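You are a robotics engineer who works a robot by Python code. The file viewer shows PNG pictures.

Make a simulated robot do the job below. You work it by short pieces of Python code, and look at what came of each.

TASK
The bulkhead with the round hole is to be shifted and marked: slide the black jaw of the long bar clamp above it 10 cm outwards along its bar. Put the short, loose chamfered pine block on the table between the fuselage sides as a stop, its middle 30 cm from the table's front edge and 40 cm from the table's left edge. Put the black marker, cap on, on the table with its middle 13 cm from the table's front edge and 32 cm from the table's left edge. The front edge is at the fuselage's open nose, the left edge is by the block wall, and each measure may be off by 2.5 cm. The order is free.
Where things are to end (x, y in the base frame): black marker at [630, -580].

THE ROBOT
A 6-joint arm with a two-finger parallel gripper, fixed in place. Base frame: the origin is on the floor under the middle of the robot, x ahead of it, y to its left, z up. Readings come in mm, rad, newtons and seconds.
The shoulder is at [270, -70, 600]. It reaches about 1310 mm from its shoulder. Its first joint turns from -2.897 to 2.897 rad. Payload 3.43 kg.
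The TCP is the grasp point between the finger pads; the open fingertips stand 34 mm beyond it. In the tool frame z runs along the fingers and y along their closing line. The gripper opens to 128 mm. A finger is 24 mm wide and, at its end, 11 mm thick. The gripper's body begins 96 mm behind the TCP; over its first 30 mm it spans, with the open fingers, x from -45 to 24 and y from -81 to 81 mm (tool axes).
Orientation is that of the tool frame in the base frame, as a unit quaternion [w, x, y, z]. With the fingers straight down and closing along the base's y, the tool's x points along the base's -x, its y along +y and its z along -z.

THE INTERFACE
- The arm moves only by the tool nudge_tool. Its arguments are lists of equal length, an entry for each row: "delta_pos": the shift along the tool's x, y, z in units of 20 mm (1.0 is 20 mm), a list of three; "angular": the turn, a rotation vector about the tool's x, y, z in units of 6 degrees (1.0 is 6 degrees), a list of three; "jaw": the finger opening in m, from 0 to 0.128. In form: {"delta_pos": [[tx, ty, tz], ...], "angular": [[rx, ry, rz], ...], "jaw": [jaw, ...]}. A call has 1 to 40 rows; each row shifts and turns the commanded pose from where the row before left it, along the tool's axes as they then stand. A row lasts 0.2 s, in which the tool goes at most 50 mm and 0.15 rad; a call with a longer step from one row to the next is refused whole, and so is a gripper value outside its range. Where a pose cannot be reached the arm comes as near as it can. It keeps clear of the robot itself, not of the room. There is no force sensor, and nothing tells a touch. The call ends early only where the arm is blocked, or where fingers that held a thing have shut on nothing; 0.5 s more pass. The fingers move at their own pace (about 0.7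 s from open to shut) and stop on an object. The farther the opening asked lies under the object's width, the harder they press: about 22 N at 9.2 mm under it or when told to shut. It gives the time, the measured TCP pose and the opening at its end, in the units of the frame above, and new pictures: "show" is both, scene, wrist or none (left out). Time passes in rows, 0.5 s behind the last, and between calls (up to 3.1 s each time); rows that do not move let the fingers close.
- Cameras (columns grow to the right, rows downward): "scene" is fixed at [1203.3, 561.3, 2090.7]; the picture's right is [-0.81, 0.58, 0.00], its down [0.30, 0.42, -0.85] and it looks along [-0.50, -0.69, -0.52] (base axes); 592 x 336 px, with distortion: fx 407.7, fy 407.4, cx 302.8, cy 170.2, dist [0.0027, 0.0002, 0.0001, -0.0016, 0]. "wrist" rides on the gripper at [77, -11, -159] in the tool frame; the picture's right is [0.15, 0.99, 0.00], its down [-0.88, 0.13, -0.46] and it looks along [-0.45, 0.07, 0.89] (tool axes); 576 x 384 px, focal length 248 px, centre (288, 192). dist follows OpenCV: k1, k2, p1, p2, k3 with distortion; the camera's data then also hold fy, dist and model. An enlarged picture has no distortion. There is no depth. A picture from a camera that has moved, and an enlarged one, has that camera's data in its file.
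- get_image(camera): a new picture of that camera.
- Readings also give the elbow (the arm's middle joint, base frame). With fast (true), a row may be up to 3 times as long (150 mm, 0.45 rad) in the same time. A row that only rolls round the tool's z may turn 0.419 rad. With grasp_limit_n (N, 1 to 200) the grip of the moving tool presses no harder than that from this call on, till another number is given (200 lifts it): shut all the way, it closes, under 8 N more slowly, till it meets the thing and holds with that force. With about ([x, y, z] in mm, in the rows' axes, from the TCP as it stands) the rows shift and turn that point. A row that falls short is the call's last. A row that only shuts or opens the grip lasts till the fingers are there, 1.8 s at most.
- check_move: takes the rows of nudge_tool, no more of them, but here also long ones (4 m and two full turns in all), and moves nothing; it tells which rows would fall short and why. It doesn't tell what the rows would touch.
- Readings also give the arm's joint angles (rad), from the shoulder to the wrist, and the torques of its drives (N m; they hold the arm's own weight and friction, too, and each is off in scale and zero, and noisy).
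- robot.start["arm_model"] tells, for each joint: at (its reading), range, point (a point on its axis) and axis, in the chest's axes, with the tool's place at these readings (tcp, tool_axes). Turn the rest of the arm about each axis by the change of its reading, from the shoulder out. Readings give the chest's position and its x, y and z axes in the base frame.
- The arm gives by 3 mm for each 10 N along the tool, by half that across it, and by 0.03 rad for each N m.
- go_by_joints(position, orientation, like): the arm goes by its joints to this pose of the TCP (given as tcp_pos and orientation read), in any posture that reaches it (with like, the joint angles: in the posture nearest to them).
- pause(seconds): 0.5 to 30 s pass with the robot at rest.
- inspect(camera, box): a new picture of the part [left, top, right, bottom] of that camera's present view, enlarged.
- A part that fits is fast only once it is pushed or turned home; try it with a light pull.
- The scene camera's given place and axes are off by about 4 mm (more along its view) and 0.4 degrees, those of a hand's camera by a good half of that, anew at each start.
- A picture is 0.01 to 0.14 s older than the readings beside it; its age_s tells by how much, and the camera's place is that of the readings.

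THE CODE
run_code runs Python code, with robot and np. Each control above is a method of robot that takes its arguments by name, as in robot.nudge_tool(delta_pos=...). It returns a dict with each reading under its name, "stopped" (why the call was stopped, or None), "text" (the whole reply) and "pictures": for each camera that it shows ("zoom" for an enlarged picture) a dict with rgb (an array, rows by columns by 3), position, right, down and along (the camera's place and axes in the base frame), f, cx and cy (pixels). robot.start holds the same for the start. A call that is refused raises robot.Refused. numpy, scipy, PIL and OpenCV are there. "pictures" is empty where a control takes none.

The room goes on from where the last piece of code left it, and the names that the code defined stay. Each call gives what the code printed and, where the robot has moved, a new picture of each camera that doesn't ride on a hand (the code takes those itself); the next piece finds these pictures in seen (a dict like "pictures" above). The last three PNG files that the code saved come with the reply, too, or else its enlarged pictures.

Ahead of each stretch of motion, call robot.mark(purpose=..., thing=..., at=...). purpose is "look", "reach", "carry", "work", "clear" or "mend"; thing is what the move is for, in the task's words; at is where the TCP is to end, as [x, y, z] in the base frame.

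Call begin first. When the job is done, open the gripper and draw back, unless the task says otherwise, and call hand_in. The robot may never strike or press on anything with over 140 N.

Request:
begin()

```text
The code runs in /workdir/runs/start0.
clock: 0.0
tcp_pos: [992.7, -106.0, 925.6]
orientation: [0.0, -0.001, 1.0, 0.0]
opening: 128.2
joint angles: [0.047, 0.342, 0.0, 1.204, 0.0, 1.593, -0.047]
joint torques: [1.9, -37.2, -0.44, -14.68, 0.21, 0.1, 0.33]
elbow: [504.3, -81.5, 1124.2]
chest position: [270.5, 0.3, 597.5]
chest axes: [[1.0, 0.0, -0.0019], [0.0, 1.0, 0.0008], [0.0019, -0.0008, 1.0]]
at 0 s; pictures: scene
```

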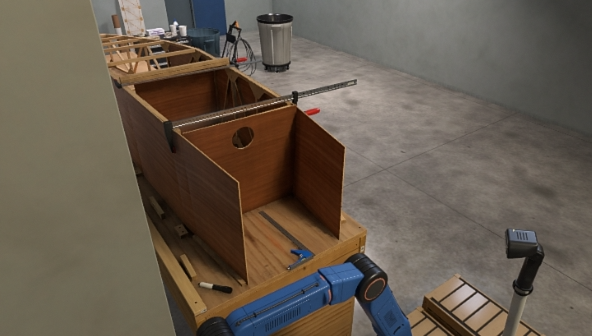

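```python
from PIL import Image
import json
s=robot.start
print(s.keys())
print(s['text'])
print(s['arm_model'])
for k,v in s['pictures'].items():
    print(k,{a:b for a,b in v.items() if a!='rgb'})
r=robot.get_image(camera='wrist')
w=r['pictures']['wrist']
print({a:b for a,b in w.items() if a!='rgb'})
Image.fromarray(w['rgb']).resize((1152,768),Image.LANCZOS).save('w.png')
Image.fromarray(s['pictures']['scene']['rgb']).resize((1776,1008),Image.LANCZOS).save('s.png')
```

```text
dict_keys(['stopped', 'text', 'clock', 'tcp_pos', 'orientation', 'opening', 'joint angles', 'joint torques', 'elbow', 'chest position', 'chest axes', 'pictures', 'arm_model'])
clock: 0.0
tcp_pos: [992.7, -106.0, 925.6]
orientation: [0.0, -0.001, 1.0, 0.0]
opening: 128.2
joint angles: [0.047, 0.342, 0.0, 1.204, 0.0, 1.593, -0.047]
joint torques: [1.9, -37.2, -0.44, -14.68, 0.21, 0.1, 0.33]
elbow: [504.3, -81.5, 1124.2]
chest position: [270.5, 0.3, 597.5]
chest axes: [[1.0, 0.0, -0.0019], [0.0, 1.0, 0.0008], [0.0019, -0.0008, 1.0]]
{'at': [0.04765, 0.34278, 0.0, 1.20445, 0.0, 1.59331, -0.04782], 'range': [[-2.86234, 2.86234], [-1.46608, 2.05949], [0.0, 0.0], [0.03491, 2.56563], [-2.86234, 2.86234], [-2.00713, 2.00713], [-3.00197, 3.00197]], 'point': [[-0.8, -69.6, -163.2], [-1.2, -69.5, 1.8], [56.2, -72.1, 163.6], [232.2, -80.3, 526.3], [386.9, -87.6, 575.1], [718.0, -103.4, 583.5], [718.2, -103.5, 513.5]], 'axis': [[0.0019, -0.0008, -1.0], [0.0477, 0.9989, -0.0007], [0.0, 0.0, 0.0], [0.0477, 0.9989, -0.0007], [0.9985, -0.0476, 0.0255], [0.0477, 0.9989, -0.0008], [0.0029, -0.0009, -1.0]], 'slides': [False, False, False, False, False, False, False], 'tcp': [718.7, -103.7, 332.5], 'tool_axes': [[-1.0, -0.0001, -0.0029], [-0.0001, 1.0, -0.0009], [0.0029, -0.0009, -1.0]]}
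scene {'position': array([1203.3,  561.3, 2090.7]), 'right': array([-0.8111,  0.5849,  0.    ]), 'down': array([ 0.3047,  0.4226, -0.8535]), 'along': array([-0.4992, -0.6923, -0.521 ]), 'f': 407.7, 'cx': 302.8, 'cy': 170.2, 'fy': 407.4, 'dist': array([ 0.0027,  0.0002,  0.0001, -0.0016,  0.    ]), 'model': 'radial', 'age_s': 0.027}
wrist {'position': array([ 915.1, -114.9, 1084.7]), 'right': array([-1.465e-01,  9.892e-01, -3.000e-04]), 'down': array([0.8803, 0.1304, 0.4563]), 'along': array([ 0.4513,  0.0667, -0.8898]), 'f': 247.5, 'cx': 288.0, 'cy': 192.0, 'age_s': 0.026}
{'position': array([ 915.1, -114.9, 1084.7]), 'right': array([-1.465e-01,  9.892e-01, -3.000e-04]), 'down': array([0.8803, 0.1304, 0.4563]), 'along': array([ 0.4513,  0.0667, -0.8898]), 'f': 247.5, 'cx': 288.0, 'cy': 192.0, 'age_s': 0.026}
at 0 s; pictures: w.png, s.png
```

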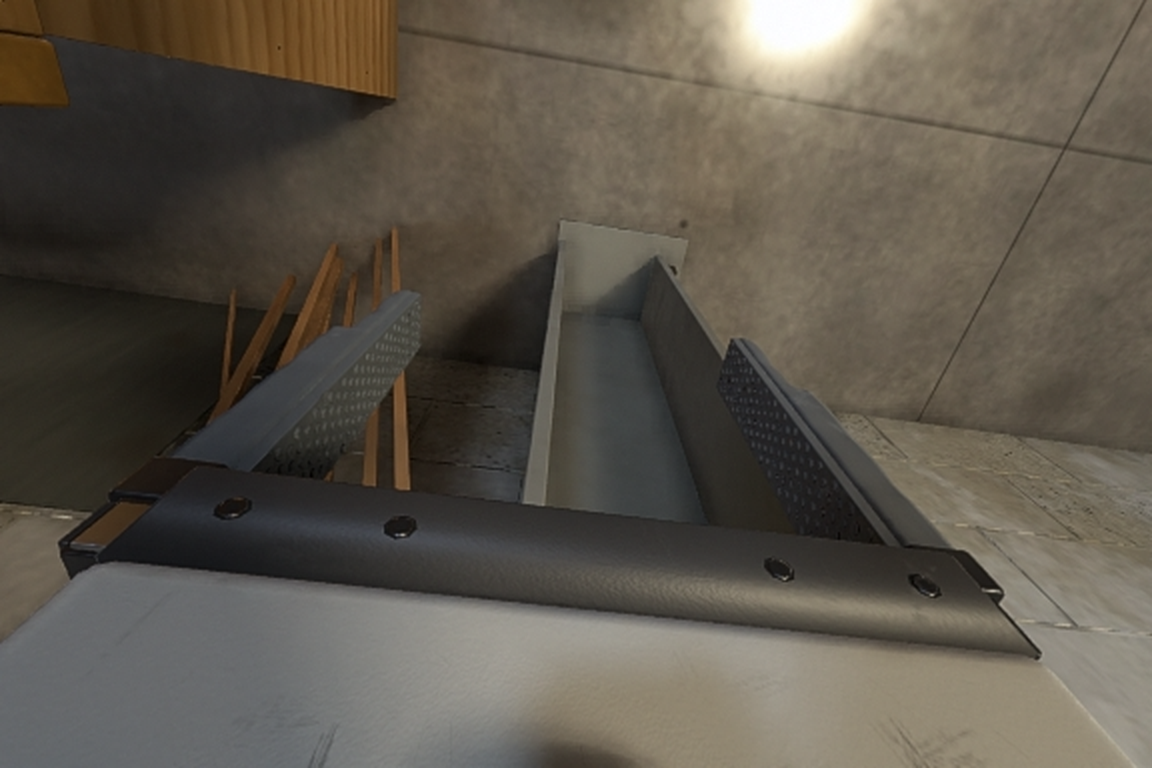

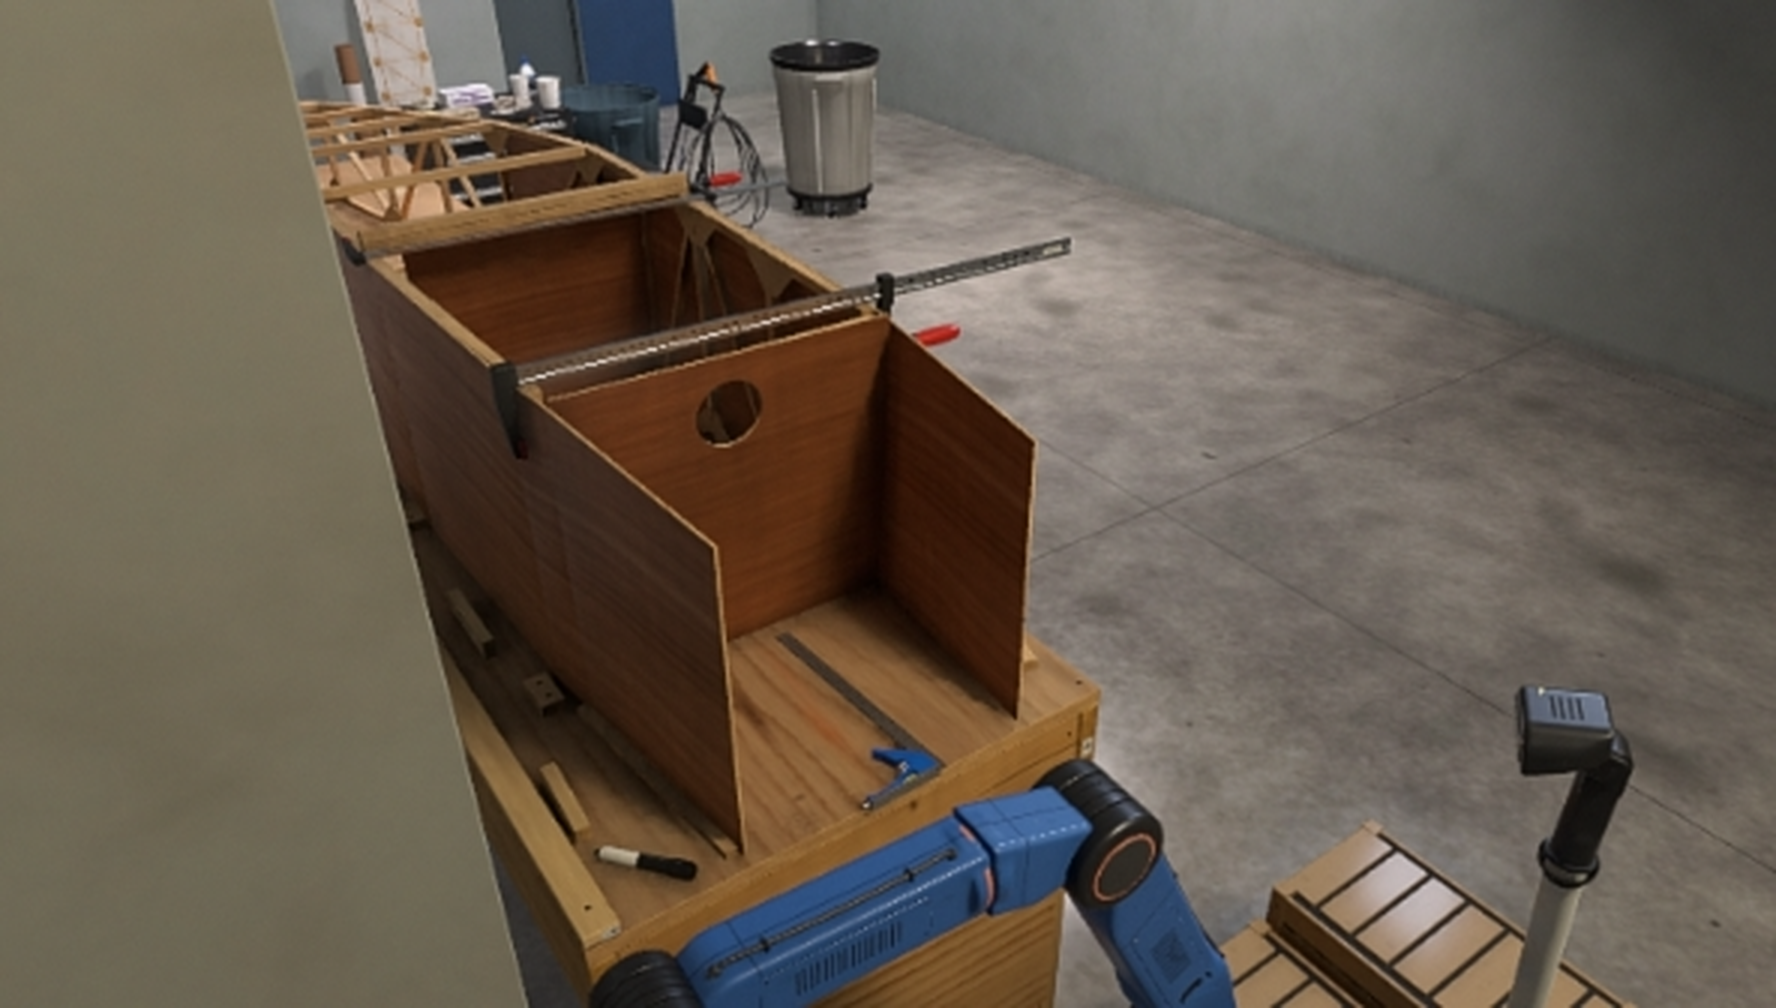

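```python
Z={}
def zoom(name,box,cam='scene',save=True):
    r=robot.inspect(camera=cam,box=box)
    p=r['pictures']['zoom']; Z[name]=p
    if save: Image.fromarray(p['rgb']).save(name+'.png')
    print(name,p['rgb'].shape,{a:b for a,b in p.items() if a!='rgb'})
    return p
zoom('a',[140,190,270,330])
zoom('b',[270,65,370,135])
zoom('c',[230,180,380,300])
```

```text
a (335, 592, 3) {'position': array([1203.3,  561.3, 2090.7]), 'right': array([-0.8111,  0.5849,  0.    ]), 'down': array([ 0.3047,  0.4226, -0.8535]), 'along': array([-0.4992, -0.6923, -0.521 ]), 'f': 974.7, 'cx': 529.2, 'cy': -47.5, 'age_s': 0.027}
b (335, 592, 3) {'position': array([1203.3,  561.3, 2090.7]), 'right': array([-0.8111,  0.5849,  0.    ]), 'down': array([ 0.3047,  0.4226, -0.8535]), 'along': array([-0.4992, -0.6923, -0.521 ]), 'f': 1946.0, 'cx': 213.5, 'cy': 502.8, 'age_s': 0.027}
c (335, 592, 3) {'position': array([1203.3,  561.3, 2090.7]), 'right': array([-0.8111,  0.5849,  0.    ]), 'down': array([ 0.3047,  0.4226, -0.8535]), 'along': array([-0.4992, -0.6923, -0.521 ]), 'f': 1135.3, 'cx': 289.5, 'cy': -27.4, 'age_s': 0.027}
at 0 s; pictures: a.png, b.png, c.png
```

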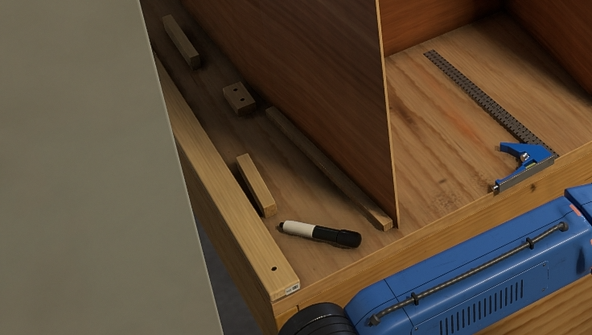

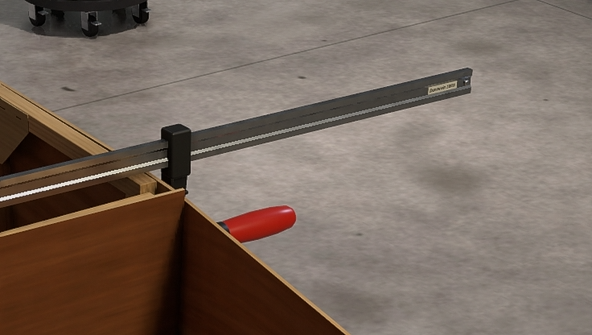

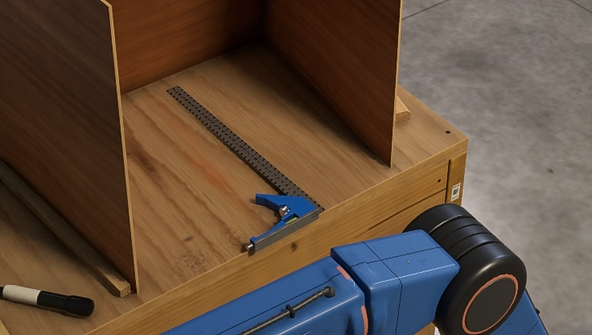

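```python
def zoom2(name,box,cam='scene',k=2,gam=1.0):
    p=zoom(name,box,cam,save=False)
    im=(255*(p['rgb']/255.)**gam).astype(np.uint8)
    h,w_=im.shape[:2]
    Image.fromarray(im).resize((w_*k,h*k),Image.LANCZOS).save(name+'.png')
    return p
zoom2('d',[160,245,260,301],gam=0.7)
zoom2('e',[130,188,230,244],gam=0.6)
zoom2('f',[160,275,260,331],gam=0.7)
```

```text
d (335, 592, 3) {'position': array([1203.3,  561.3, 2090.7]), 'right': array([-0.8111,  0.5849,  0.    ]), 'down': array([ 0.3047,  0.4226, -0.8535]), 'along': array([-0.4992, -0.6923, -0.521 ]), 'f': 2419.1, 'cx': 845.5, 'cy': -442.6, 'age_s': 0.027}
e (335, 592, 3) {'position': array([1203.3,  561.3, 2090.7]), 'right': array([-0.8111,  0.5849,  0.    ]), 'down': array([ 0.3047,  0.4226, -0.8535]), 'along': array([-0.4992, -0.6923, -0.521 ]), 'f': 2423.1, 'cx': 1024.2, 'cy': -104.8, 'age_s': 0.027}
f (335, 592, 3) {'position': array([1203.3,  561.3, 2090.7]), 'right': array([-0.8111,  0.5849,  0.    ]), 'down': array([ 0.3047,  0.4226, -0.8535]), 'along': array([-0.4992, -0.6923, -0.521 ]), 'f': 2419.1, 'cx': 844.9, 'cy': -620.3, 'age_s': 0.027}
at 0 s; pictures: d.png, e.png, f.png
```

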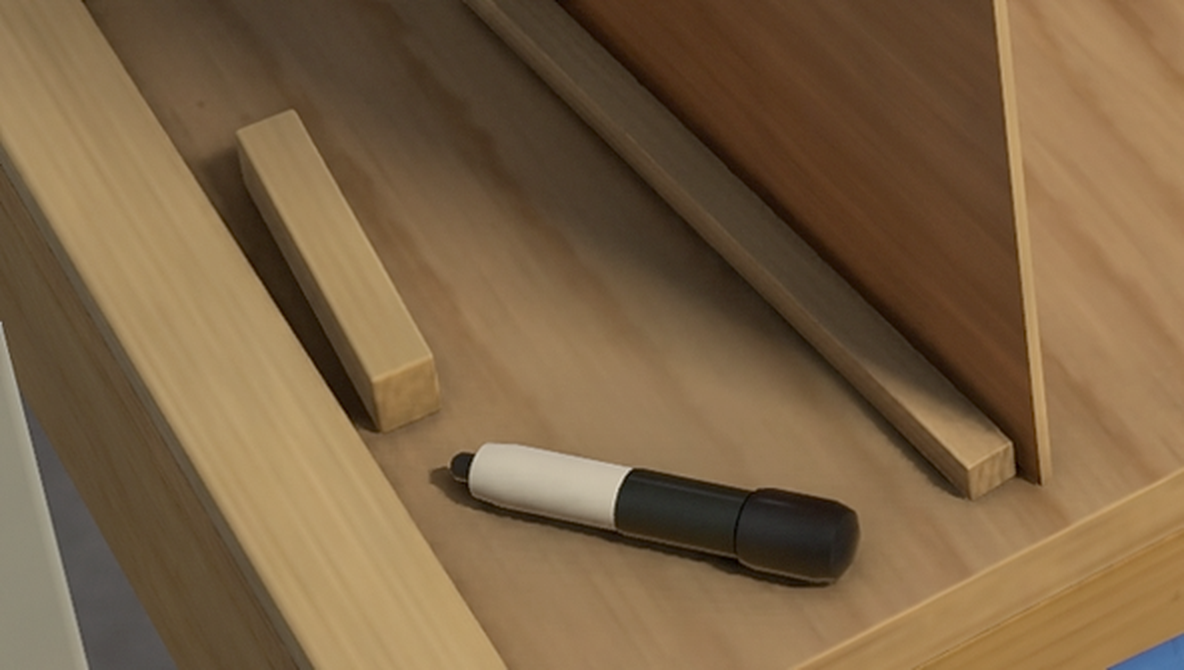

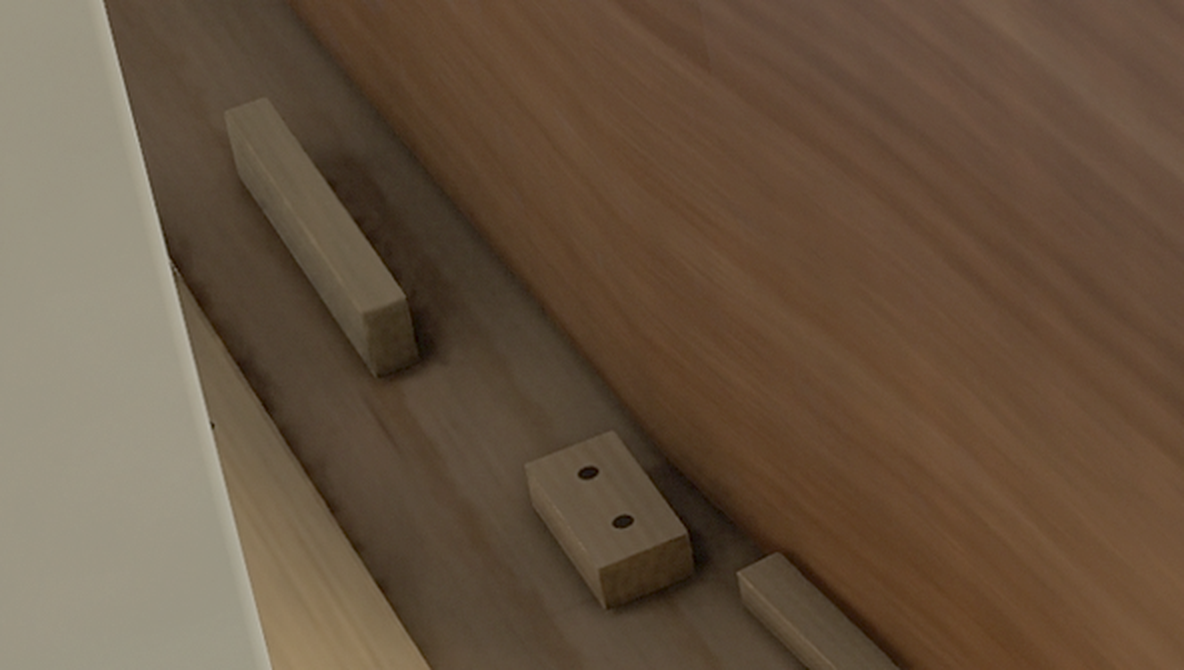

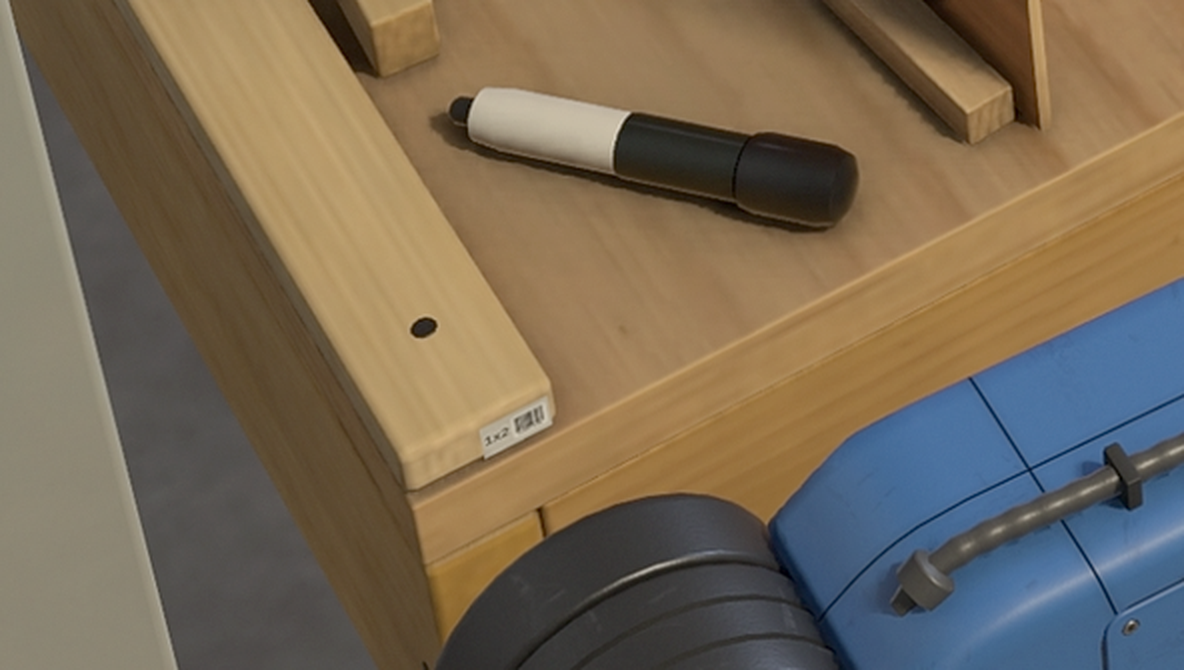

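```python
np.set_printoptions(precision=1,suppress=True)
def ray(p,u,v,k=1):
    u=(u+0.5)/k-0.5 if k!=1 else u; v=(v+0.5)/k-0.5 if k!=1 else v
    d=p['along']+p['right']*(u-p['cx'])/p['f']+p['down']*(v-p['cy'])/p.get('fy',p['f'])
    return np.array(p['position'],float),d/np.linalg.norm(d)
def hit(p,u,v,val,ax=2,k=1):
    o,d=ray(p,u,v,k); return o+d*(val-o[ax])/d[ax]
def proj(p,X,k=1):
    d=np.array(X,float)-p['position']; z=d@p['along']
    return (np.array([p['cx']+p['f']*(d@p['right'])/z,p['cy']+p['f']*(d@p['down'])/z])+0.5)*k-0.5
def tri(rays):
    A=np.zeros((3,3));b=np.zeros(3)
    for o,d in rays:
        M=np.eye(3)-np.outer(d,d);A+=M;b+=M@o
    X=np.linalg.solve(A,b)
    return X,[float(np.linalg.norm(np.cross(X-o,d))) for o,d in rays]
S=s['pictures']['scene']
for z in [700,750,780,800,820,850,880,900]:
    print(z,hit(Z['f'],412,492,z,k=2),hit(Z['f'],1180,115,z,k=2),hit(Z['c'],468,137,z))
```

```text
700 [ 907.5 -609.   700. ] [ 602.6 -601.7  700. ] [ -53.7 -601.9  700. ]
750 [ 918.1 -566.9  750. ] [ 624.2 -559.9  750. ] [  -8.5 -560.1  750. ]
780 [ 924.5 -541.6  780. ] [ 637.1 -534.8  780. ] [  18.6 -535.   780. ]
800 [ 928.8 -524.8  800. ] [ 645.8 -518.1  800. ] [  36.7 -518.3  800. ]
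820 [ 933. -508.  820.] [ 654.4 -501.4  820. ] [  54.8 -501.5  820. ]
850 [ 939.4 -482.7  850. ] [ 667.4 -476.3  850. ] [  81.9 -476.4  850. ]
880 [ 945.8 -457.5  880. ] [ 680.3 -451.2  880. ] [ 109.  -451.3  880. ]
900 [ 950.  -440.7  900. ] [ 689.  -434.5  900. ] [ 127.1 -434.6  900. ]
at 0 s; pictures: none, as the robot has not moved
```

```python
print(hit(w,397,98,0,k=2), hit(w,397,0,0,k=2))
for uv in [(68,106),(53,42),(42,38),(0,103),(0,33)]:
    print(uv,hit(w,*uv,-450,ax=1,k=2))
print('wall foot',hit(w,0,275,0,k=2),hit(w,220,305,0,k=2),hit(w,480,362,0,k=2),hit(w,1150,452,0,k=2))
print('column',[hit(w,*uv,0,k=2) for uv in [(560,220),(688,238),(562,312),(642,320),(658,256),(563,240)]])
zoom2('g',[0,0,96,64],cam='wrist',gam=0.7)
zoom2('h',[255,75,355,131],gam=0.6)
zoom2('i',[140,105,240,161],gam=0.6)
```

```text
[ 910.3 -460.4    0. ] [ 758.7 -457.8    0. ]
(68, 106) [ 950.  -450.   709.2]
(53, 42) [ 914.2 -450.   707.1]
(42, 38) [ 913. -450.  714.]
(0, 103) [ 950.2 -450.   752.7]
(0, 33) [ 914.2 -450.   739.5]
wall foot [ 1383.  -1335.2     0. ] [1383.1 -865.9    0. ] [1439.1 -272.2    0. ] [1441.3 1497.3    0. ]
column [array([1085.5, -124.9,    0. ]), array([1082.1,  150.7,    0. ]), array([1285.5,  -93.8,    0. ]), array([1277.6,   91.5,    0. ]), array([1128.8,   95.6,    0. ]), array([1125.4, -113.1,    0. ])]
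g (384, 576, 3) {'position': array([ 915.1, -114.9, 1084.7]), 'right': array([-0.1,  1. , -0. ]), 'down': array([0.9, 0.1, 0.5]), 'along': array([ 0.5,  0.1, -0.9]), 'f': 1485.2, 'cx': 1728.0, 'cy': 1152.0, 'age_s': 0.026}
h (335, 592, 3) {'position': array([1203.3,  561.3, 2090.7]), 'right': array([-0.8,  0.6,  0. ]), 'down': array([ 0.3,  0.4, -0.9]), 'along': array([-0.5, -0.7, -0.5]), 'f': 2413.1, 'cx': 282.6, 'cy': 565.4, 'age_s': 0.027}
i (335, 592, 3) {'position': array([1203.3,  561.3, 2090.7]), 'right': array([-0.8,  0.6,  0. ]), 'down': array([ 0.3,  0.4, -0.9]), 'along': array([-0.5, -0.7, -0.5]), 'f': 2421.1, 'cx': 964.3, 'cy': 388.3, 'age_s': 0.027}
at 0 s; pictures: g.png, h.png, i.png
```

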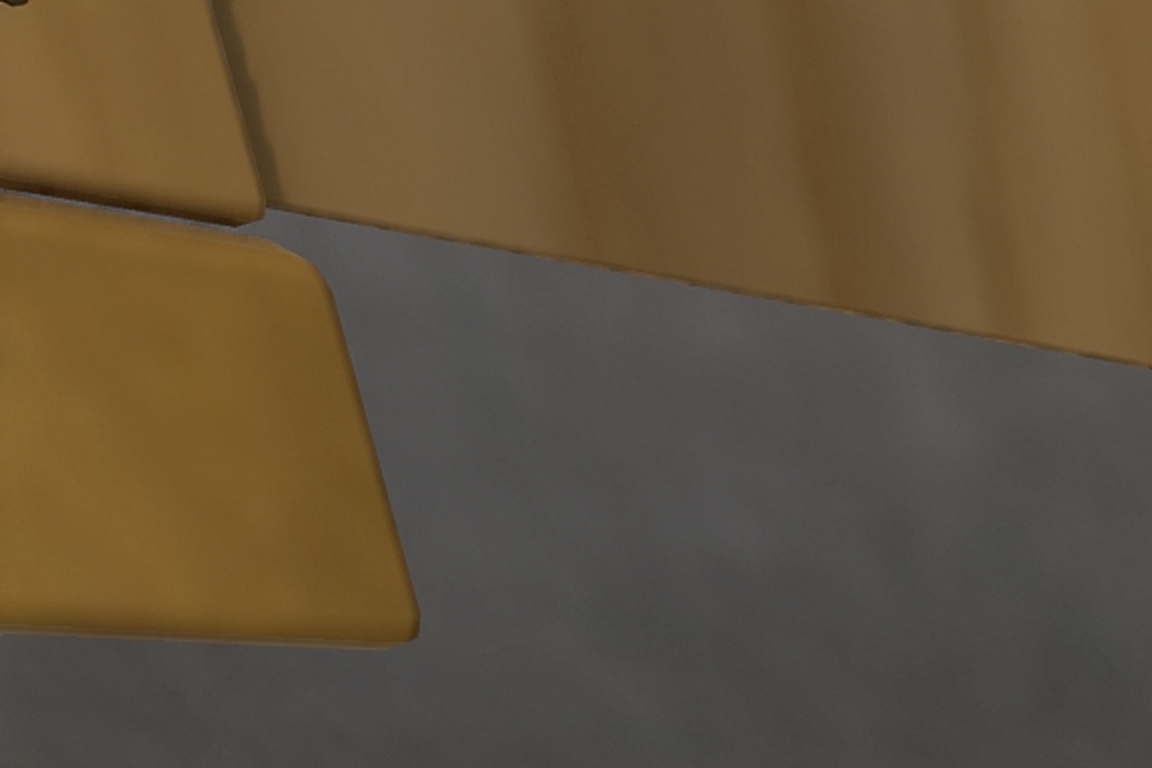

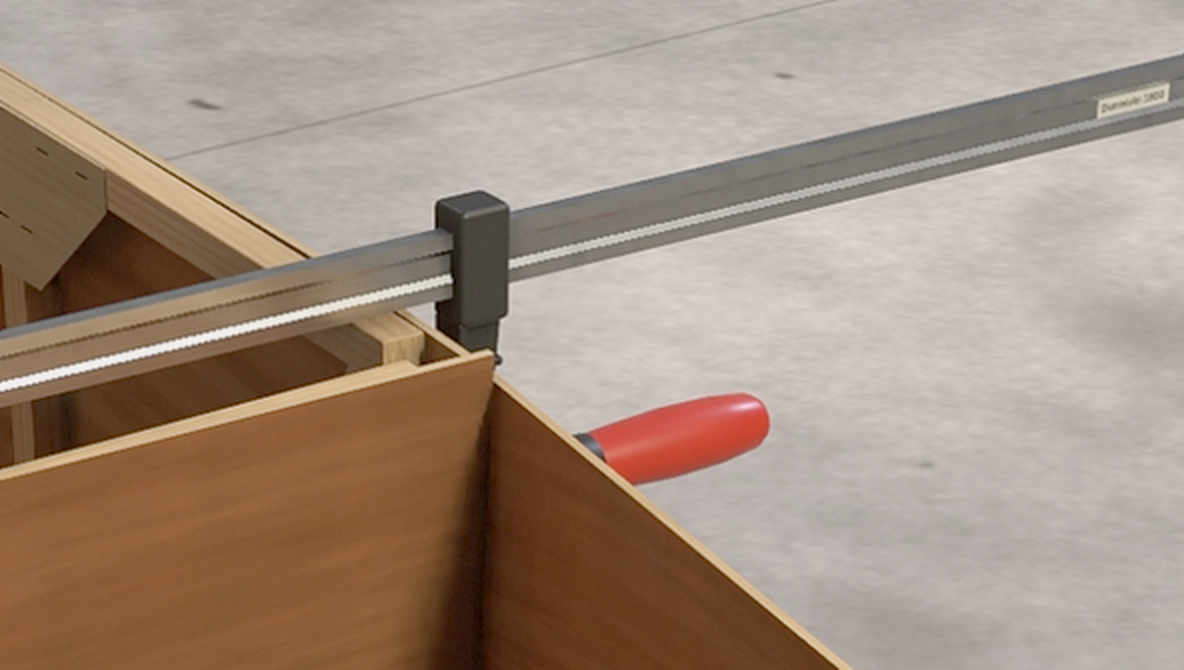

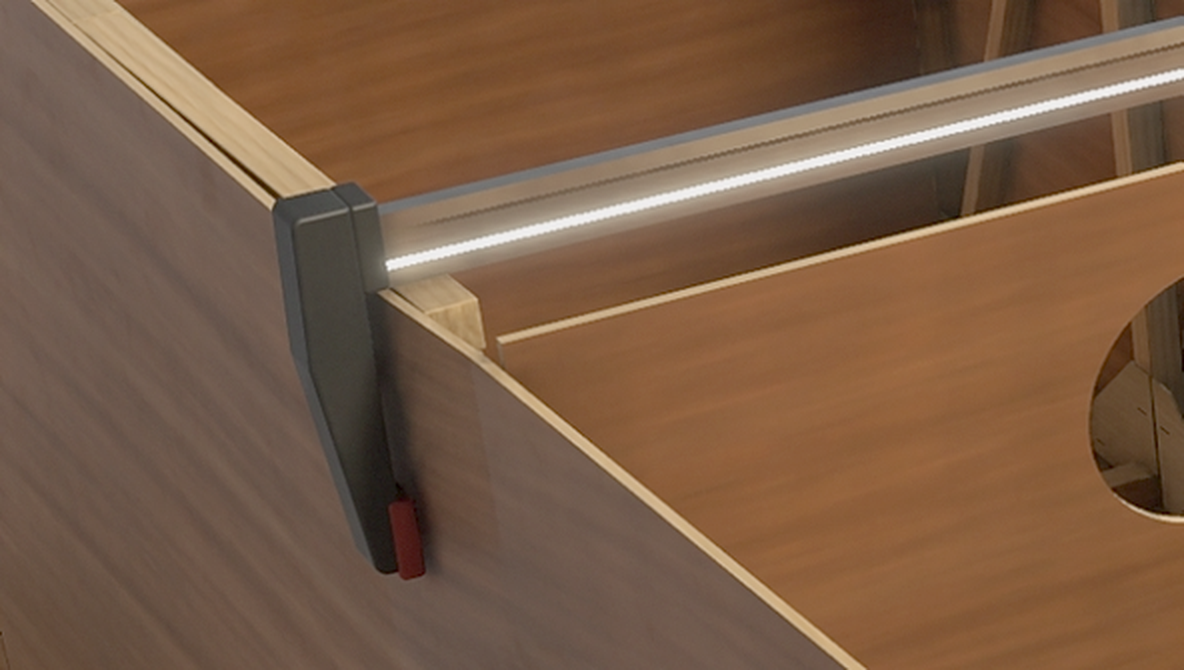

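```python
ZT=883
print('L side front foot',hit(Z['d'],1046,484,ZT,k=2))
print('R side front foot',hit(Z['c'],391,167,ZT))
print('R bulk foot',hit(S,877,585,ZT,k=3),hit(Z['c'],262,42,ZT),'bulk foot',hit(Z['c'],123,93,ZT))
Lf=hit(Z['d'],1046,484,ZT,k=2);Rf=hit(Z['c'],391,167,ZT);Rb=hit(Z['c'],262,42,ZT)
print('L front top',hit(S,716,546,Lf[1],ax=1,k=3),'R front top',hit(S,1034,441,Rf[1],ax=1,k=3))
print('R bulk top',hit(Z['h'],492,353,Rb[1],ax=1,k=2),'L bulk top',hit(Z['i'],498,340,Rb[1],ax=1,k=2))
for y in [-880,-900,-920,-940,-960]:
    print(y,'jaw top',hit(Z['h'],472,202,y,ax=1,k=2),'fixed top',hit(Z['i'],325,203,y,ax=1,k=2),'bar end',hit(Z['b'],471,69,y,ax=1),'handle end',hit(Z['h'],765,418,y,ax=1,k=2))
print('block bottom',[hit(Z['d'],*uv,ZT,k=2) for uv in [(381,433),(440,410),(243,183)]])
for h in [20,25,30]:
    print(h,'block top',[hit(Z['d'],*uv,ZT+h,k=2) for uv in [(373,378),(433,357),(236,131),(294,109)]])
print('marker',[hit(Z['d'],*uv,ZT+12,k=2) for uv in [(452,466),(474,470),(622,498),(745,522),(855,543)]])
print('rail',[hit(Z['f'],*uv,ZT,k=2) for uv in [(555,422),(410,490)]],[hit(Z['f'],*uv,ZT+19,k=2) for uv in [(550,385),(402,458),(305,0)]])
print('strip',[hit(Z['d'],*uv,ZT,k=2) for uv in [(972,500),(1015,475),(465,5)]])
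print('far block',[hit(Z['e'],*uv,ZT,k=2) for uv in [(375,378),(418,362),(238,175)]])
print('screwed block',[hit(Z['e'],*uv,ZT,k=2) for uv in [(607,608),(694,573),(531,505)]])
print('square',[hit(Z['c'],*uv,ZT) for uv in [(167,91),(179,86),(323,208),(249,253),(256,200)]])
print('side foot',[hit(Z['e'],*uv,ZT,k=2) for uv in [(290,0),(560,330),(760,545)]])
```

```text
L side front foot [ 720.5 -469.5  883. ]
R side front foot [ 262.8 -466.3  883. ]
R bulk foot [ 233.7 -878.9  883. ] [ 232.1 -872.8  883. ] bulk foot [ 516.2 -886.8  883. ]
L front top [ 720.  -469.5 1363.8] R front top [ 265.9 -466.3 1353.1]
R bulk top [ 204.3 -872.8 1376.1] L bulk top [ 747.7 -872.8 1385.9]
-880 jaw top [ 208.  -880.  1435.9] fixed top [ 792.8 -880.  1444.4] bar end [-167.6 -880.  1418.5] handle end [  63.6 -880.  1311.8]
-900 jaw top [ 194.2 -900.  1426.8] fixed top [ 787.1 -900.  1435.4] bar end [-186.6 -900.  1409.1] handle end [  47.8 -900.  1300.9]
-920 jaw top [ 180.3 -920.  1417.7] fixed top [ 781.4 -920.  1426.4] bar end [-205.6 -920.  1399.8] handle end [  32.  -920.  1290.1]
-940 jaw top [ 166.5 -940.  1408.6] fixed top [ 775.7 -940.  1417.5] bar end [-224.6 -940.  1390.5] handle end [  16.1 -940.  1279.3]
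-960 jaw top [ 152.7 -960.  1399.5] fixed top [ 770.  -960.  1408.5] bar end [-243.6 -960.  1381.1] handle end [   0.3 -960.  1268.5]
block bottom [array([ 888.3, -617.8,  883. ]), array([ 868.3, -616. ,  883. ]), array([ 881.3, -756.7,  883. ])]
20 block top [array([ 886.1, -622.7,  903. ]), array([ 866.2, -619.9,  903. ]), array([ 878.9, -761. ,  903. ]), array([ 858.2, -759.7,  903. ])]
25 block top [array([ 887.4, -617.7,  908. ]), array([ 867.7, -614.9,  908. ]), array([ 880.3, -755.5,  908. ]), array([ 859.6, -754.1,  908. ])]
30 block top [array([ 888.8, -612.7,  913. ]), array([ 869.1, -609.9,  913. ]), array([ 881.7, -749.9,  913. ]), array([ 861.1, -748.6,  913. ])]
marker [array([ 878.4, -579.1,  895. ]), array([ 873.3, -573.3,  895. ]), array([ 839.4, -534.2,  895. ]), array([ 811.7, -501.8,  895. ]), array([ 787. , -473.3,  895. ])]
rail [array([ 900.4, -453.8,  883. ]), array([ 946.6, -456. ,  883. ])] [array([ 900.6, -451.6,  902. ]), array([ 947.9, -452.3,  902. ]), array([ 899.8, -646.2,  902. ])]
strip [array([ 743.5, -477.6,  883. ]), array([ 726.9, -478.9,  883. ]), array([ 780.1, -797.7,  883. ])]
far block [array([  851. , -1069.5,   883. ]), array([  833.5, -1069.5,   883. ]), array([  850.5, -1238.8,   883. ])]
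screwed block [array([ 828.2, -882.8,  883. ]), array([ 794. , -882.7,  883. ]), array([ 829.4, -957.2,  883. ])]
square [array([ 451.2, -847. ,  883. ]), array([ 426.8, -847.1,  883. ]), array([ 407.4, -455.1,  883. ]), array([ 551.4, -443.4,  883. ]), array([ 480.3, -529.4,  883. ])]
side foot [array([  788.3, -1357.7,   883. ]), array([  779.6, -1056.3,   883. ]), array([ 767.2, -883.4,  883. ])]
at 0 s; pictures: none, as the robot has not moved
```

```python
from scipy.spatial.transform import Rotation as Rot, Slerp
from scipy.optimize import least_squares
import cv2
am=s['arm_model']
CP=np.array(s['chest position']);CA=np.array(s['chest axes']).T  # columns: axes
print(CP+CA@np.array(am['tcp']), CP+CA.T@np.array(am['tcp']))
Q0=np.array(am['at']);PT=np.array(am['point']);AX=np.array(am['axis']);RG=np.array(am['range'])
T0=np.array(am['tcp']);R0=np.array(am['tool_axes']).T
def fk(q):
    R=np.eye(3);t=np.zeros(3);fr=[]
    for i in range(7):
        if i!=2:
            a=AX[i]/np.linalg.norm(AX[i]);Ri=Rot.from_rotvec(a*(q[i]-Q0[i])).as_matrix()
            t=t+R@(PT[i]-Ri@PT[i]);R=R@Ri
        fr.append((CA@R,CP+CA@t))
    Rr,tt=fr[-1]
    return Rr@T0+tt,Rr@R0,fr
p,R,fr=fk(s['joint angles']);print(p,R)
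J=[fr[i][0]@PT[i]+fr[i][1] for i in range(7)];print(J)
pz=zoom('arm',[180,235,430,336],save=False)
im=cv2.resize((255*(pz['rgb']/255.)**0.7).astype(np.uint8),None,fx=3,fy=3,interpolation=cv2.INTER_CUBIC)
for j in J:
    u=proj(pz,j,3);cv2.circle(im,(int(u[0]),int(u[1])),5,(255,255,0),-1)
def circ(im,p,c,ax,r,k,col):
    ax=ax/np.linalg.norm(ax);a=np.cross(ax,[0.3,0.1,1]);a/=np.linalg.norm(a);b=np.cross(ax,a)
    pts=np.array([proj(p,c+r*(a*np.cos(t)+b*np.sin(t)),k) for t in np.linspace(0,2*np.pi,40)]).astype(np.int32)
    cv2.polylines(im,[pts],True,col,1)
for sg in (-1,1):
    circ(im,pz,J[3]+sg*60*AX[3],AX[3],60,3,(0,255,0))
    circ(im,pz,J[5]+sg*50*AX[3],AX[3],50,3,(0,255,0))
for d in (0,100,200): circ(im,pz,J[4]+d*AX[4],AX[4],50,3,(255,0,0))
Image.fromarray(im).save('arm.png')
print('column edge',hit(S,272,0,-113,ax=1,k=3),hit(S,527,1007,-113,ax=1,k=3),hit(S,272,0,95,ax=1,k=3),hit(S,527,1007,95,ax=1,k=3))
```

```text
[ 989.8 -103.7  928.6] [ 988.6 -103.1  931.4]
[ 989.8 -103.2  929.3] [[-1.  0.  0.]
 [ 0.  1. -0.]
 [-0. -0. -1.]]
[array([269.4, -69.2, 434.2]), array([269.3, -69.2, 599.2]), array([326.9, -71.9, 761. ]), array([ 503.3,  -80.2, 1123.5]), array([ 658. ,  -87.5, 1172.2]), array([ 989.2, -103.1, 1180.3]), array([ 989.3, -103.1, 1110.3])]
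arm (335, 592, 3) {'position': array([1203.3,  561.3, 2090.7]), 'right': array([-0.8,  0.6,  0. ]), 'down': array([ 0.3,  0.4, -0.9]), 'along': array([-0.5, -0.7, -0.5]), 'f': 965.7, 'cx': 290.2, 'cy': -70.4, 'age_s': 0.027}
column edge [1086.1 -113.  1996.7] [1086.3 -113.  1260.2] [1122.3   95.  2025.7] [1122.4   95.  1516.4]
at 0 s; pictures: arm.png
```

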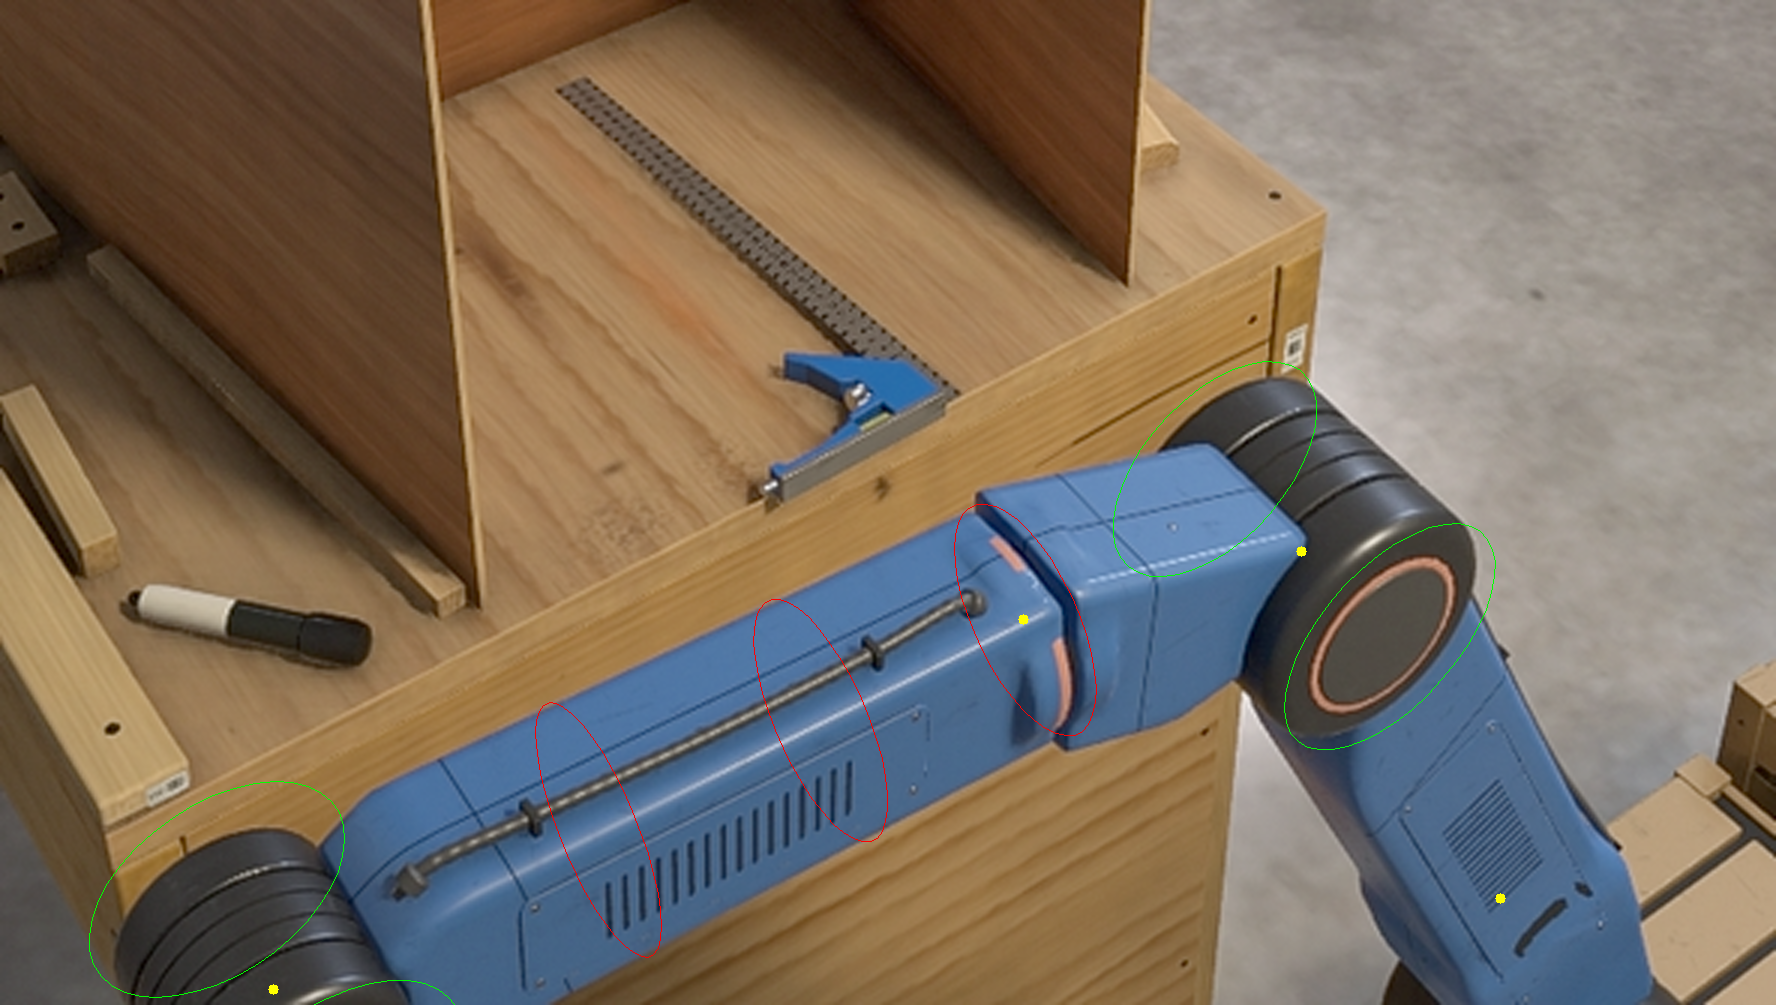

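```python
print('forearm top corners',hit(pz,977,495,J[4][2]+40,k=3),hit(pz,1075,600,J[4][2]+40,k=3), hit(pz,1068,748,J[4][1]+40,ax=1,k=3))
IDX=[0,1,3,4,5,6]
def ik(p,R,q0):
    def f(x):
        q=np.zeros(7);q[IDX]=x
        pp,RR,_=fk(q)
        return np.r_[pp-p,300*Rot.from_matrix(RR@R.T).as_rotvec()]
    x0=np.clip(np.array(q0)[IDX],RG[IDX,0]+1e-4,RG[IDX,1]-1e-4)
    r=least_squares(f,x0,bounds=(RG[IDX,0],RG[IDX,1]),xtol=1e-6,ftol=1e-6,max_nfev=40)
    q=np.zeros(7);q[IDX]=r.x
    return q,float(np.linalg.norm(r.fun))
def dbox(P,lo,hi):
    d=np.maximum(np.array(lo)-P,P-np.array(hi))
    return np.linalg.norm(np.maximum(d,0),axis=1)+np.minimum(d.max(1),0)
def dwall(P,a,b,za,zb):
    a=np.array(a,float);b=np.array(b,float)
    t=np.clip((P[:,:2]-a)@(b-a)/((b-a)@(b-a)),0,1)
    dh=np.linalg.norm(P[:,:2]-(a+t[:,None]*(b-a)),axis=1)
    dz=np.maximum(P[:,2]-(za+t*(zb-za)),0)+np.maximum(ZT-P[:,2],0)
    return np.hypot(dh,dz)-2
OB={'L':lambda P:np.minimum(dwall(P,(721,-468),(767,-883),1364,1385),dwall(P,(767,-883),(790,-1400),1385,1385)),
    'R':lambda P:np.minimum(dwall(P,(264,-466),(215,-883),1360,1380),dwall(P,(215,-883),(195,-1400),1380,1380)),
    'bulk':lambda P:dwall(P,(215,-880),(767,-880),1385,1385),
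    'table':lambda P:dbox(P,(110,-5000,0),(950,-450,ZT)),
    'col':lambda P:dbox(P,(1120,-118,0),(1450,100,3000)),
    'wall':lambda P:1200-P[:,0]}
def body(q,jaw=128):
    p,R,fr=fk(q)
    Jq=[fr[i][0]@PT[i]+fr[i][1] for i in range(7)]
    seg=lambda a,b,n:np.linspace(a,b,n)
    ax=(Jq[5]-Jq[4])/np.linalg.norm(Jq[5]-Jq[4])
    T=lambda L:p+np.array(L,float)@R.T
    B={'upper':(seg(Jq[1],Jq[3],15),70),'elbow':(Jq[3][None],76),'fore':(seg(Jq[4]-130*ax,Jq[5],40),50),'wrist':(Jq[5][None],60),
       'neck':(seg(Jq[5],p-R[:,2]*150,6),48),
       'hand':(T([[x,y,z] for x in(-45,-10,24) for y in np.linspace(-81,81,9) for z in(-96,-126,-160)]),0),
       'cam':(T([[77,-11,-159]]),32),
       'fing':(T([[x,sg*(jaw/2+t),z] for x in(-12,12) for sg in(-1,1) for t in(0,11) for z in(34,0,-40,-90)]),0)}
    return B
def clear(q,jaw=128,skip=(('fing','table'),),n=3):
    out=[]
    for bn,(P,r) in body(q,jaw).items():
        for on,f in OB.items():
            if (bn,on) in skip: continue
            out.append((round(float(f(P).min()-r)),bn,on))
    return sorted(out)[:n]
def ori(yaw,th=0,ph=0):
    """yaw: azimuth of the tool's x (deg); th: wrist leans toward tool x; ph: wrist leans toward tool +y (about level x)"""
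    a=np.radians(yaw);x=np.array([np.cos(a),np.sin(a),0]);z=np.array([0,0,-1.]);y=np.cross(z,x)
    R=np.c_[x,y,z]
    return R@Rot.from_euler('x',ph,degrees=True).as_matrix()@Rot.from_euler('y',-th,degrees=True).as_matrix()
qs=np.array(s['joint angles'])
np.set_printoptions(precision=2,suppress=True)
for ph in (8,12,15,18):
  for th in (0,15,25):
    R=ori(131,th,ph);tip=np.array([830,-523,ZT+8]);q,e=ik(tip-34*R[:,2],R,qs)
    print('marker',ph,th,q,round(e,1),clear(q,34))
for th in (30,35,40,45,50):
  for ph in (0,5,10):
    R=ori(87,th,ph);tip=np.array([874,-690,ZT+12]);q,e=ik(tip-34*R[:,2],R,qs)
    print('block',th,ph,q,round(e,1),clear(q,34))
```

```text
forearm top corners [ 655.3 -123.6 1212.2] [ 658.7  -55.1 1212.2] [ 665.1  -47.5 1137.2]
marker 8 0 [ 0.63  0.36  0.    1.19 -0.14  1.62  0.22] 0.0 [(6, 'fore', 'L'), (36, 'hand', 'L'), (38, 'cam', 'L')]
marker 8 15 [ 0.6   0.22  0.    1.41 -0.2   1.29  0.27] 0.0 [(13, 'hand', 'L'), (20, 'fore', 'L'), (26, 'cam', 'L')]
marker 8 25 [ 0.59  0.14  0.    1.55 -0.27  1.07  0.32] 0.0 [(-1, 'hand', 'L'), (21, 'wrist', 'L'), (27, 'neck', 'L')]
marker 12 0 [ 0.6   0.37  0.    1.19 -0.2   1.64  0.25] 0.0 [(22, 'fore', 'L'), (44, 'hand', 'L'), (50, 'cam', 'L')]
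marker 12 15 [ 0.58  0.23  0.    1.41 -0.28  1.31  0.3 ] 0.0 [(23, 'hand', 'L'), (37, 'cam', 'L'), (37, 'fore', 'L')]
marker 12 25 [ 0.56  0.14  0.    1.55 -0.35  1.1   0.35] 0.0 [(4, 'hand', 'L'), (38, 'neck', 'L'), (38, 'wrist', 'L')]
marker 15 0 [ 0.58  0.37  0.    1.19 -0.25  1.65  0.26] 0.0 [(33, 'fore', 'L'), (50, 'hand', 'L'), (59, 'cam', 'L')]
marker 15 15 [ 0.56  0.23  0.    1.4  -0.33  1.33  0.32] 0.0 [(29, 'hand', 'L'), (45, 'cam', 'L'), (49, 'fore', 'L')]
marker 15 25 [ 0.54  0.15  0.    1.55 -0.4   1.12  0.38] 0.0 [(12, 'hand', 'L'), (46, 'neck', 'L'), (48, 'cam', 'L')]
marker 18 0 [ 0.56  0.38  0.    1.18 -0.3   1.67  0.28] 0.0 [(44, 'fore', 'L'), (56, 'hand', 'L'), (68, 'cam', 'L')]
marker 18 15 [ 0.54  0.24  0.    1.4  -0.38  1.35  0.33] 0.0 [(35, 'hand', 'L'), (54, 'cam', 'L'), (60, 'fore', 'L')]
marker 18 25 [ 0.52  0.16  0.    1.54 -0.46  1.14  0.4 ] 0.0 [(20, 'hand', 'L'), (54, 'cam', 'L'), (54, 'neck', 'L')]
block 30 0 [ 0.66  0.45  0.    1.12 -0.44  1.28  1.02] 0.0 [(-16, 'fore', 'L'), (50, 'hand', 'L'), (89, 'wrist', 'L')]
block 30 5 [ 0.65  0.49  0.    1.06 -0.48  1.37  0.99] 0.0 [(-6, 'fore', 'L'), (62, 'hand', 'L'), (97, 'fing', 'L')]
block 30 10 [ 0.63  0.53  0.    1.   -0.53  1.46  0.96] 0.0 [(2, 'fore', 'L'), (74, 'hand', 'L'), (98, 'fing', 'L')]
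block 35 0 [ 0.64  0.42  0.    1.19 -0.53  1.21  1.09] 0.0 [(-2, 'fore', 'L'), (52, 'hand', 'L'), (92, 'wrist', 'L')]
block 35 5 [ 0.63  0.46  0.    1.13 -0.57  1.3   1.05] 0.0 [(6, 'fore', 'L'), (63, 'hand', 'L'), (94, 'cam', 'table')]
block 35 10 [ 0.61  0.5   0.    1.08 -0.61  1.38  1.02] 0.0 [(14, 'fore', 'L'), (76, 'hand', 'L'), (93, 'hand', 'table')]
block 40 0 [ 0.62  0.4   0.    1.25 -0.64  1.15  1.17] 0.0 [(11, 'fore', 'L'), (54, 'hand', 'L'), (78, 'cam', 'table')]
block 40 5 [ 0.61  0.43  0.    1.2  -0.66  1.23  1.12] 0.0 [(19, 'fore', 'L'), (65, 'hand', 'L'), (79, 'cam', 'table')]
block 40 10 [ 0.59  0.47  0.    1.16 -0.7   1.31  1.08] 0.0 [(26, 'fore', 'L'), (77, 'hand', 'L'), (79, 'cam', 'table')]
block 45 0 [ 0.6   0.38  0.    1.31 -0.74  1.1   1.26] 0.0 [(23, 'fore', 'L'), (55, 'hand', 'L'), (62, 'cam', 'table')]
block 45 5 [ 0.59  0.41  0.    1.27 -0.77  1.18  1.2 ] 0.0 [(30, 'fore', 'L'), (63, 'cam', 'table'), (66, 'hand', 'L')]
block 45 10 [ 0.57  0.44  0.    1.23 -0.79  1.25  1.15] 0.0 [(37, 'fore', 'L'), (63, 'cam', 'table'), (75, 'hand', 'table')]
block 50 0 [ 0.58  0.37  0.    1.37 -0.86  1.06  1.35] 0.0 [(35, 'fore', 'L'), (45, 'cam', 'table'), (57, 'hand', 'L')]
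block 50 5 [ 0.57  0.39  0.    1.34 -0.87  1.13  1.29] 0.0 [(41, 'fore', 'L'), (46, 'cam', 'table'), (68, 'hand', 'L')]
block 50 10 [ 0.56  0.42  0.    1.3  -0.89  1.2   1.23] 0.0 [(46, 'cam', 'table'), (47, 'fore', 'L'), (66, 'hand', 'table')]
at 0 s; pictures: none, as the robot has not moved
```

```python
def quatR(o): return Rot.from_quat([o[1],o[2],o[3],o[0]]).as_matrix()
ST={'p':np.array(s['tcp_pos']),'R':quatR(s['orientation']),'q':qs,'jaw':128.}
ST['mp']=ST['p'].copy();ST['mR']=ST['R'].copy()
def plan(wps,v=42,wv=0.13,blend=60,acc=16,start=None):
    """wps: list of (p,R,jaw mm); corner-rounded path, eased at both ends"""
    st=start or (ST['p'],ST['R'],ST['jaw'])
    W=[st]+[(np.array(a,float),b,c) for a,b,c in wps]
    L=[max(np.linalg.norm(b[0]-a[0]),Rot.from_matrix(a[1].T@b[1]).magnitude()*v/wv,1e-3) for a,b in zip(W,W[1:])]
    c=np.r_[0,np.cumsum(L)];sl=Slerp(c,Rot.from_matrix([a[1] for a in W]))
    P=np.array([a[0] for a in W]);Jw=[a[2] for a in W]
    def lin(u):
        u=min(max(u,0),c[-1]);return np.array([np.interp(u,c,P[:,i]) for i in range(3)]),sl(u)
    mix=lambda A,B,t:(A[0]+t*(B[0]-A[0]),A[1]*Rot.from_rotvec(t*(A[1].inv()*B[1]).as_rotvec()))
    def at(u):
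        for i in range(1,len(W)-1):
            b=min(blend,L[i-1]/2,L[i]/2)
            if abs(u-c[i])<b:
                t=(u-c[i]+b)/(2*b);A,B,C=lin(c[i]-b),lin(c[i]),lin(c[i]+b)
                return mix(mix(A,B,t),mix(B,C,t),t)
        return lin(u)
    n=1
    while True:
        sp=np.array([min(v,acc*(i+0.7),acc*(n-i-0.3)) for i in range(n)])
        if sp.sum()>=c[-1]: break
        n+=1
    us=np.cumsum(sp)*c[-1]/sp.sum()
    return [(at(u)[0],at(u)[1].as_matrix(),float(np.interp(u,c,Jw))) for u in us]
def rows(path,start=None):
    p,R=start or (ST['p'],ST['R']);D=[];A=[];Jw=[]
    for pp,RR,j in path:
        D.append((R.T@(pp-p)/20).tolist());A.append((np.degrees(Rot.from_matrix(R.T@RR).as_rotvec())/6).tolist());Jw.append(min(max(j,0),128)/1000)
        p,R=pp,RR
    return dict(delta_pos=D,angular=A,jaw=Jw)
def sim(path,q=None,every=1):
    q=ST['q'] if q is None else q
    for i,(pp,RR,j) in enumerate(path):
        q,e=ik(pp,RR,q)
        if i%every==0 or i==len(path)-1: print(i,pp.round(0),q[IDX],round(e,1),clear(q,j,n=2))
    return q
def go(path,show='wrist',**kw):
    r=robot.nudge_tool(**rows(path),show=show,**kw)
    ST['p'],ST['R'],ST['jaw']=path[-1]
    ST['q']=np.array(r['joint angles']);ST['mp']=np.array(r['tcp_pos']);ST['mR']=quatR(r['orientation'])
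    print(r['text']);print('stopped',r['stopped'],'err',ST['mp']-ST['p'],np.degrees(Rot.from_matrix(ST['mR']@ST['R'].T).as_rotvec()))
    return r
def keep(name,p,k=2,gam=0.8):
    Z[name]=p;im=(255*(p['rgb']/255.)**gam).astype(np.uint8);h,w_=im.shape[:2]
    Image.fromarray(im).resize((w_*k,h*k),Image.LANCZOS).save(name+'.png')
Rm=ori(131,8,13);tipm=np.array([830,-523,ZT+8]);gm=tipm-34*Rm[:,2]
pre=gm-135*Rm[:,2]
path=plan([((925,-320,1040),ori(150,5,9),80),(pre,Rm,50)],blend=100)
sim(path)
print(robot.check_move(**rows(path))['text'])
```

```text
0 [ 990. -115.  930.] [ 0.06  0.34  1.2  -0.01  1.6  -0.04] 0.0 [(71, 'wrist', 'col'), (81, 'fore', 'col')]
1 [ 983. -137.  942.] [ 0.09  0.33  1.19 -0.03  1.61 -0.01] 0.0 [(79, 'wrist', 'col'), (87, 'hand', 'col')]
2 [ 972. -171.  960.] [ 0.13  0.32  1.17 -0.05  1.63  0.03] 0.0 [(92, 'hand', 'col'), (95, 'wrist', 'col')]
3 [ 961. -205.  978.] [ 0.17  0.31  1.15 -0.08  1.66  0.06] 0.0 [(97, 'hand', 'col'), (114, 'wrist', 'col')]
4 [ 951. -239.  997.] [ 0.21  0.31  1.11 -0.11  1.68  0.1 ] 0.0 [(110, 'hand', 'col'), (135, 'wrist', 'col')]
5 [ 939. -273. 1014.] [ 0.25  0.31  1.08 -0.14  1.71  0.13] 0.0 [(133, 'hand', 'col'), (158, 'wrist', 'col')]
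6 [ 926. -307. 1027.] [ 0.29  0.31  1.05 -0.16  1.73  0.16] 0.0 [(162, 'hand', 'col'), (183, 'wrist', 'col')]
7 [ 912. -342. 1037.] [ 0.34  0.31  1.03 -0.18  1.75  0.18] 0.0 [(154, 'hand', 'L'), (174, 'fing', 'L')]
8 [ 895. -377. 1044.] [ 0.38  0.31  1.01 -0.21  1.75  0.2 ] 0.0 [(124, 'hand', 'L'), (146, 'fing', 'L')]
9 [ 878. -413. 1048.] [ 0.43  0.32  1.01 -0.23  1.76  0.22] 0.0 [(94, 'hand', 'L'), (119, 'fing', 'L')]
10 [ 860. -448. 1051.] [ 0.48  0.32  0.99 -0.25  1.76  0.23] 0.0 [(69, 'hand', 'L'), (90, 'fore', 'L')]
11 [ 848. -471. 1053.] [ 0.52  0.33  0.98 -0.26  1.76  0.24] 0.0 [(55, 'hand', 'L'), (71, 'fore', 'L')]
12 [ 843. -481. 1054.] [ 0.53  0.33  0.98 -0.26  1.76  0.25] 0.0 [(49, 'hand', 'L'), (63, 'fore', 'L')]
every row is in reach
at 0 s; pictures: scene
```

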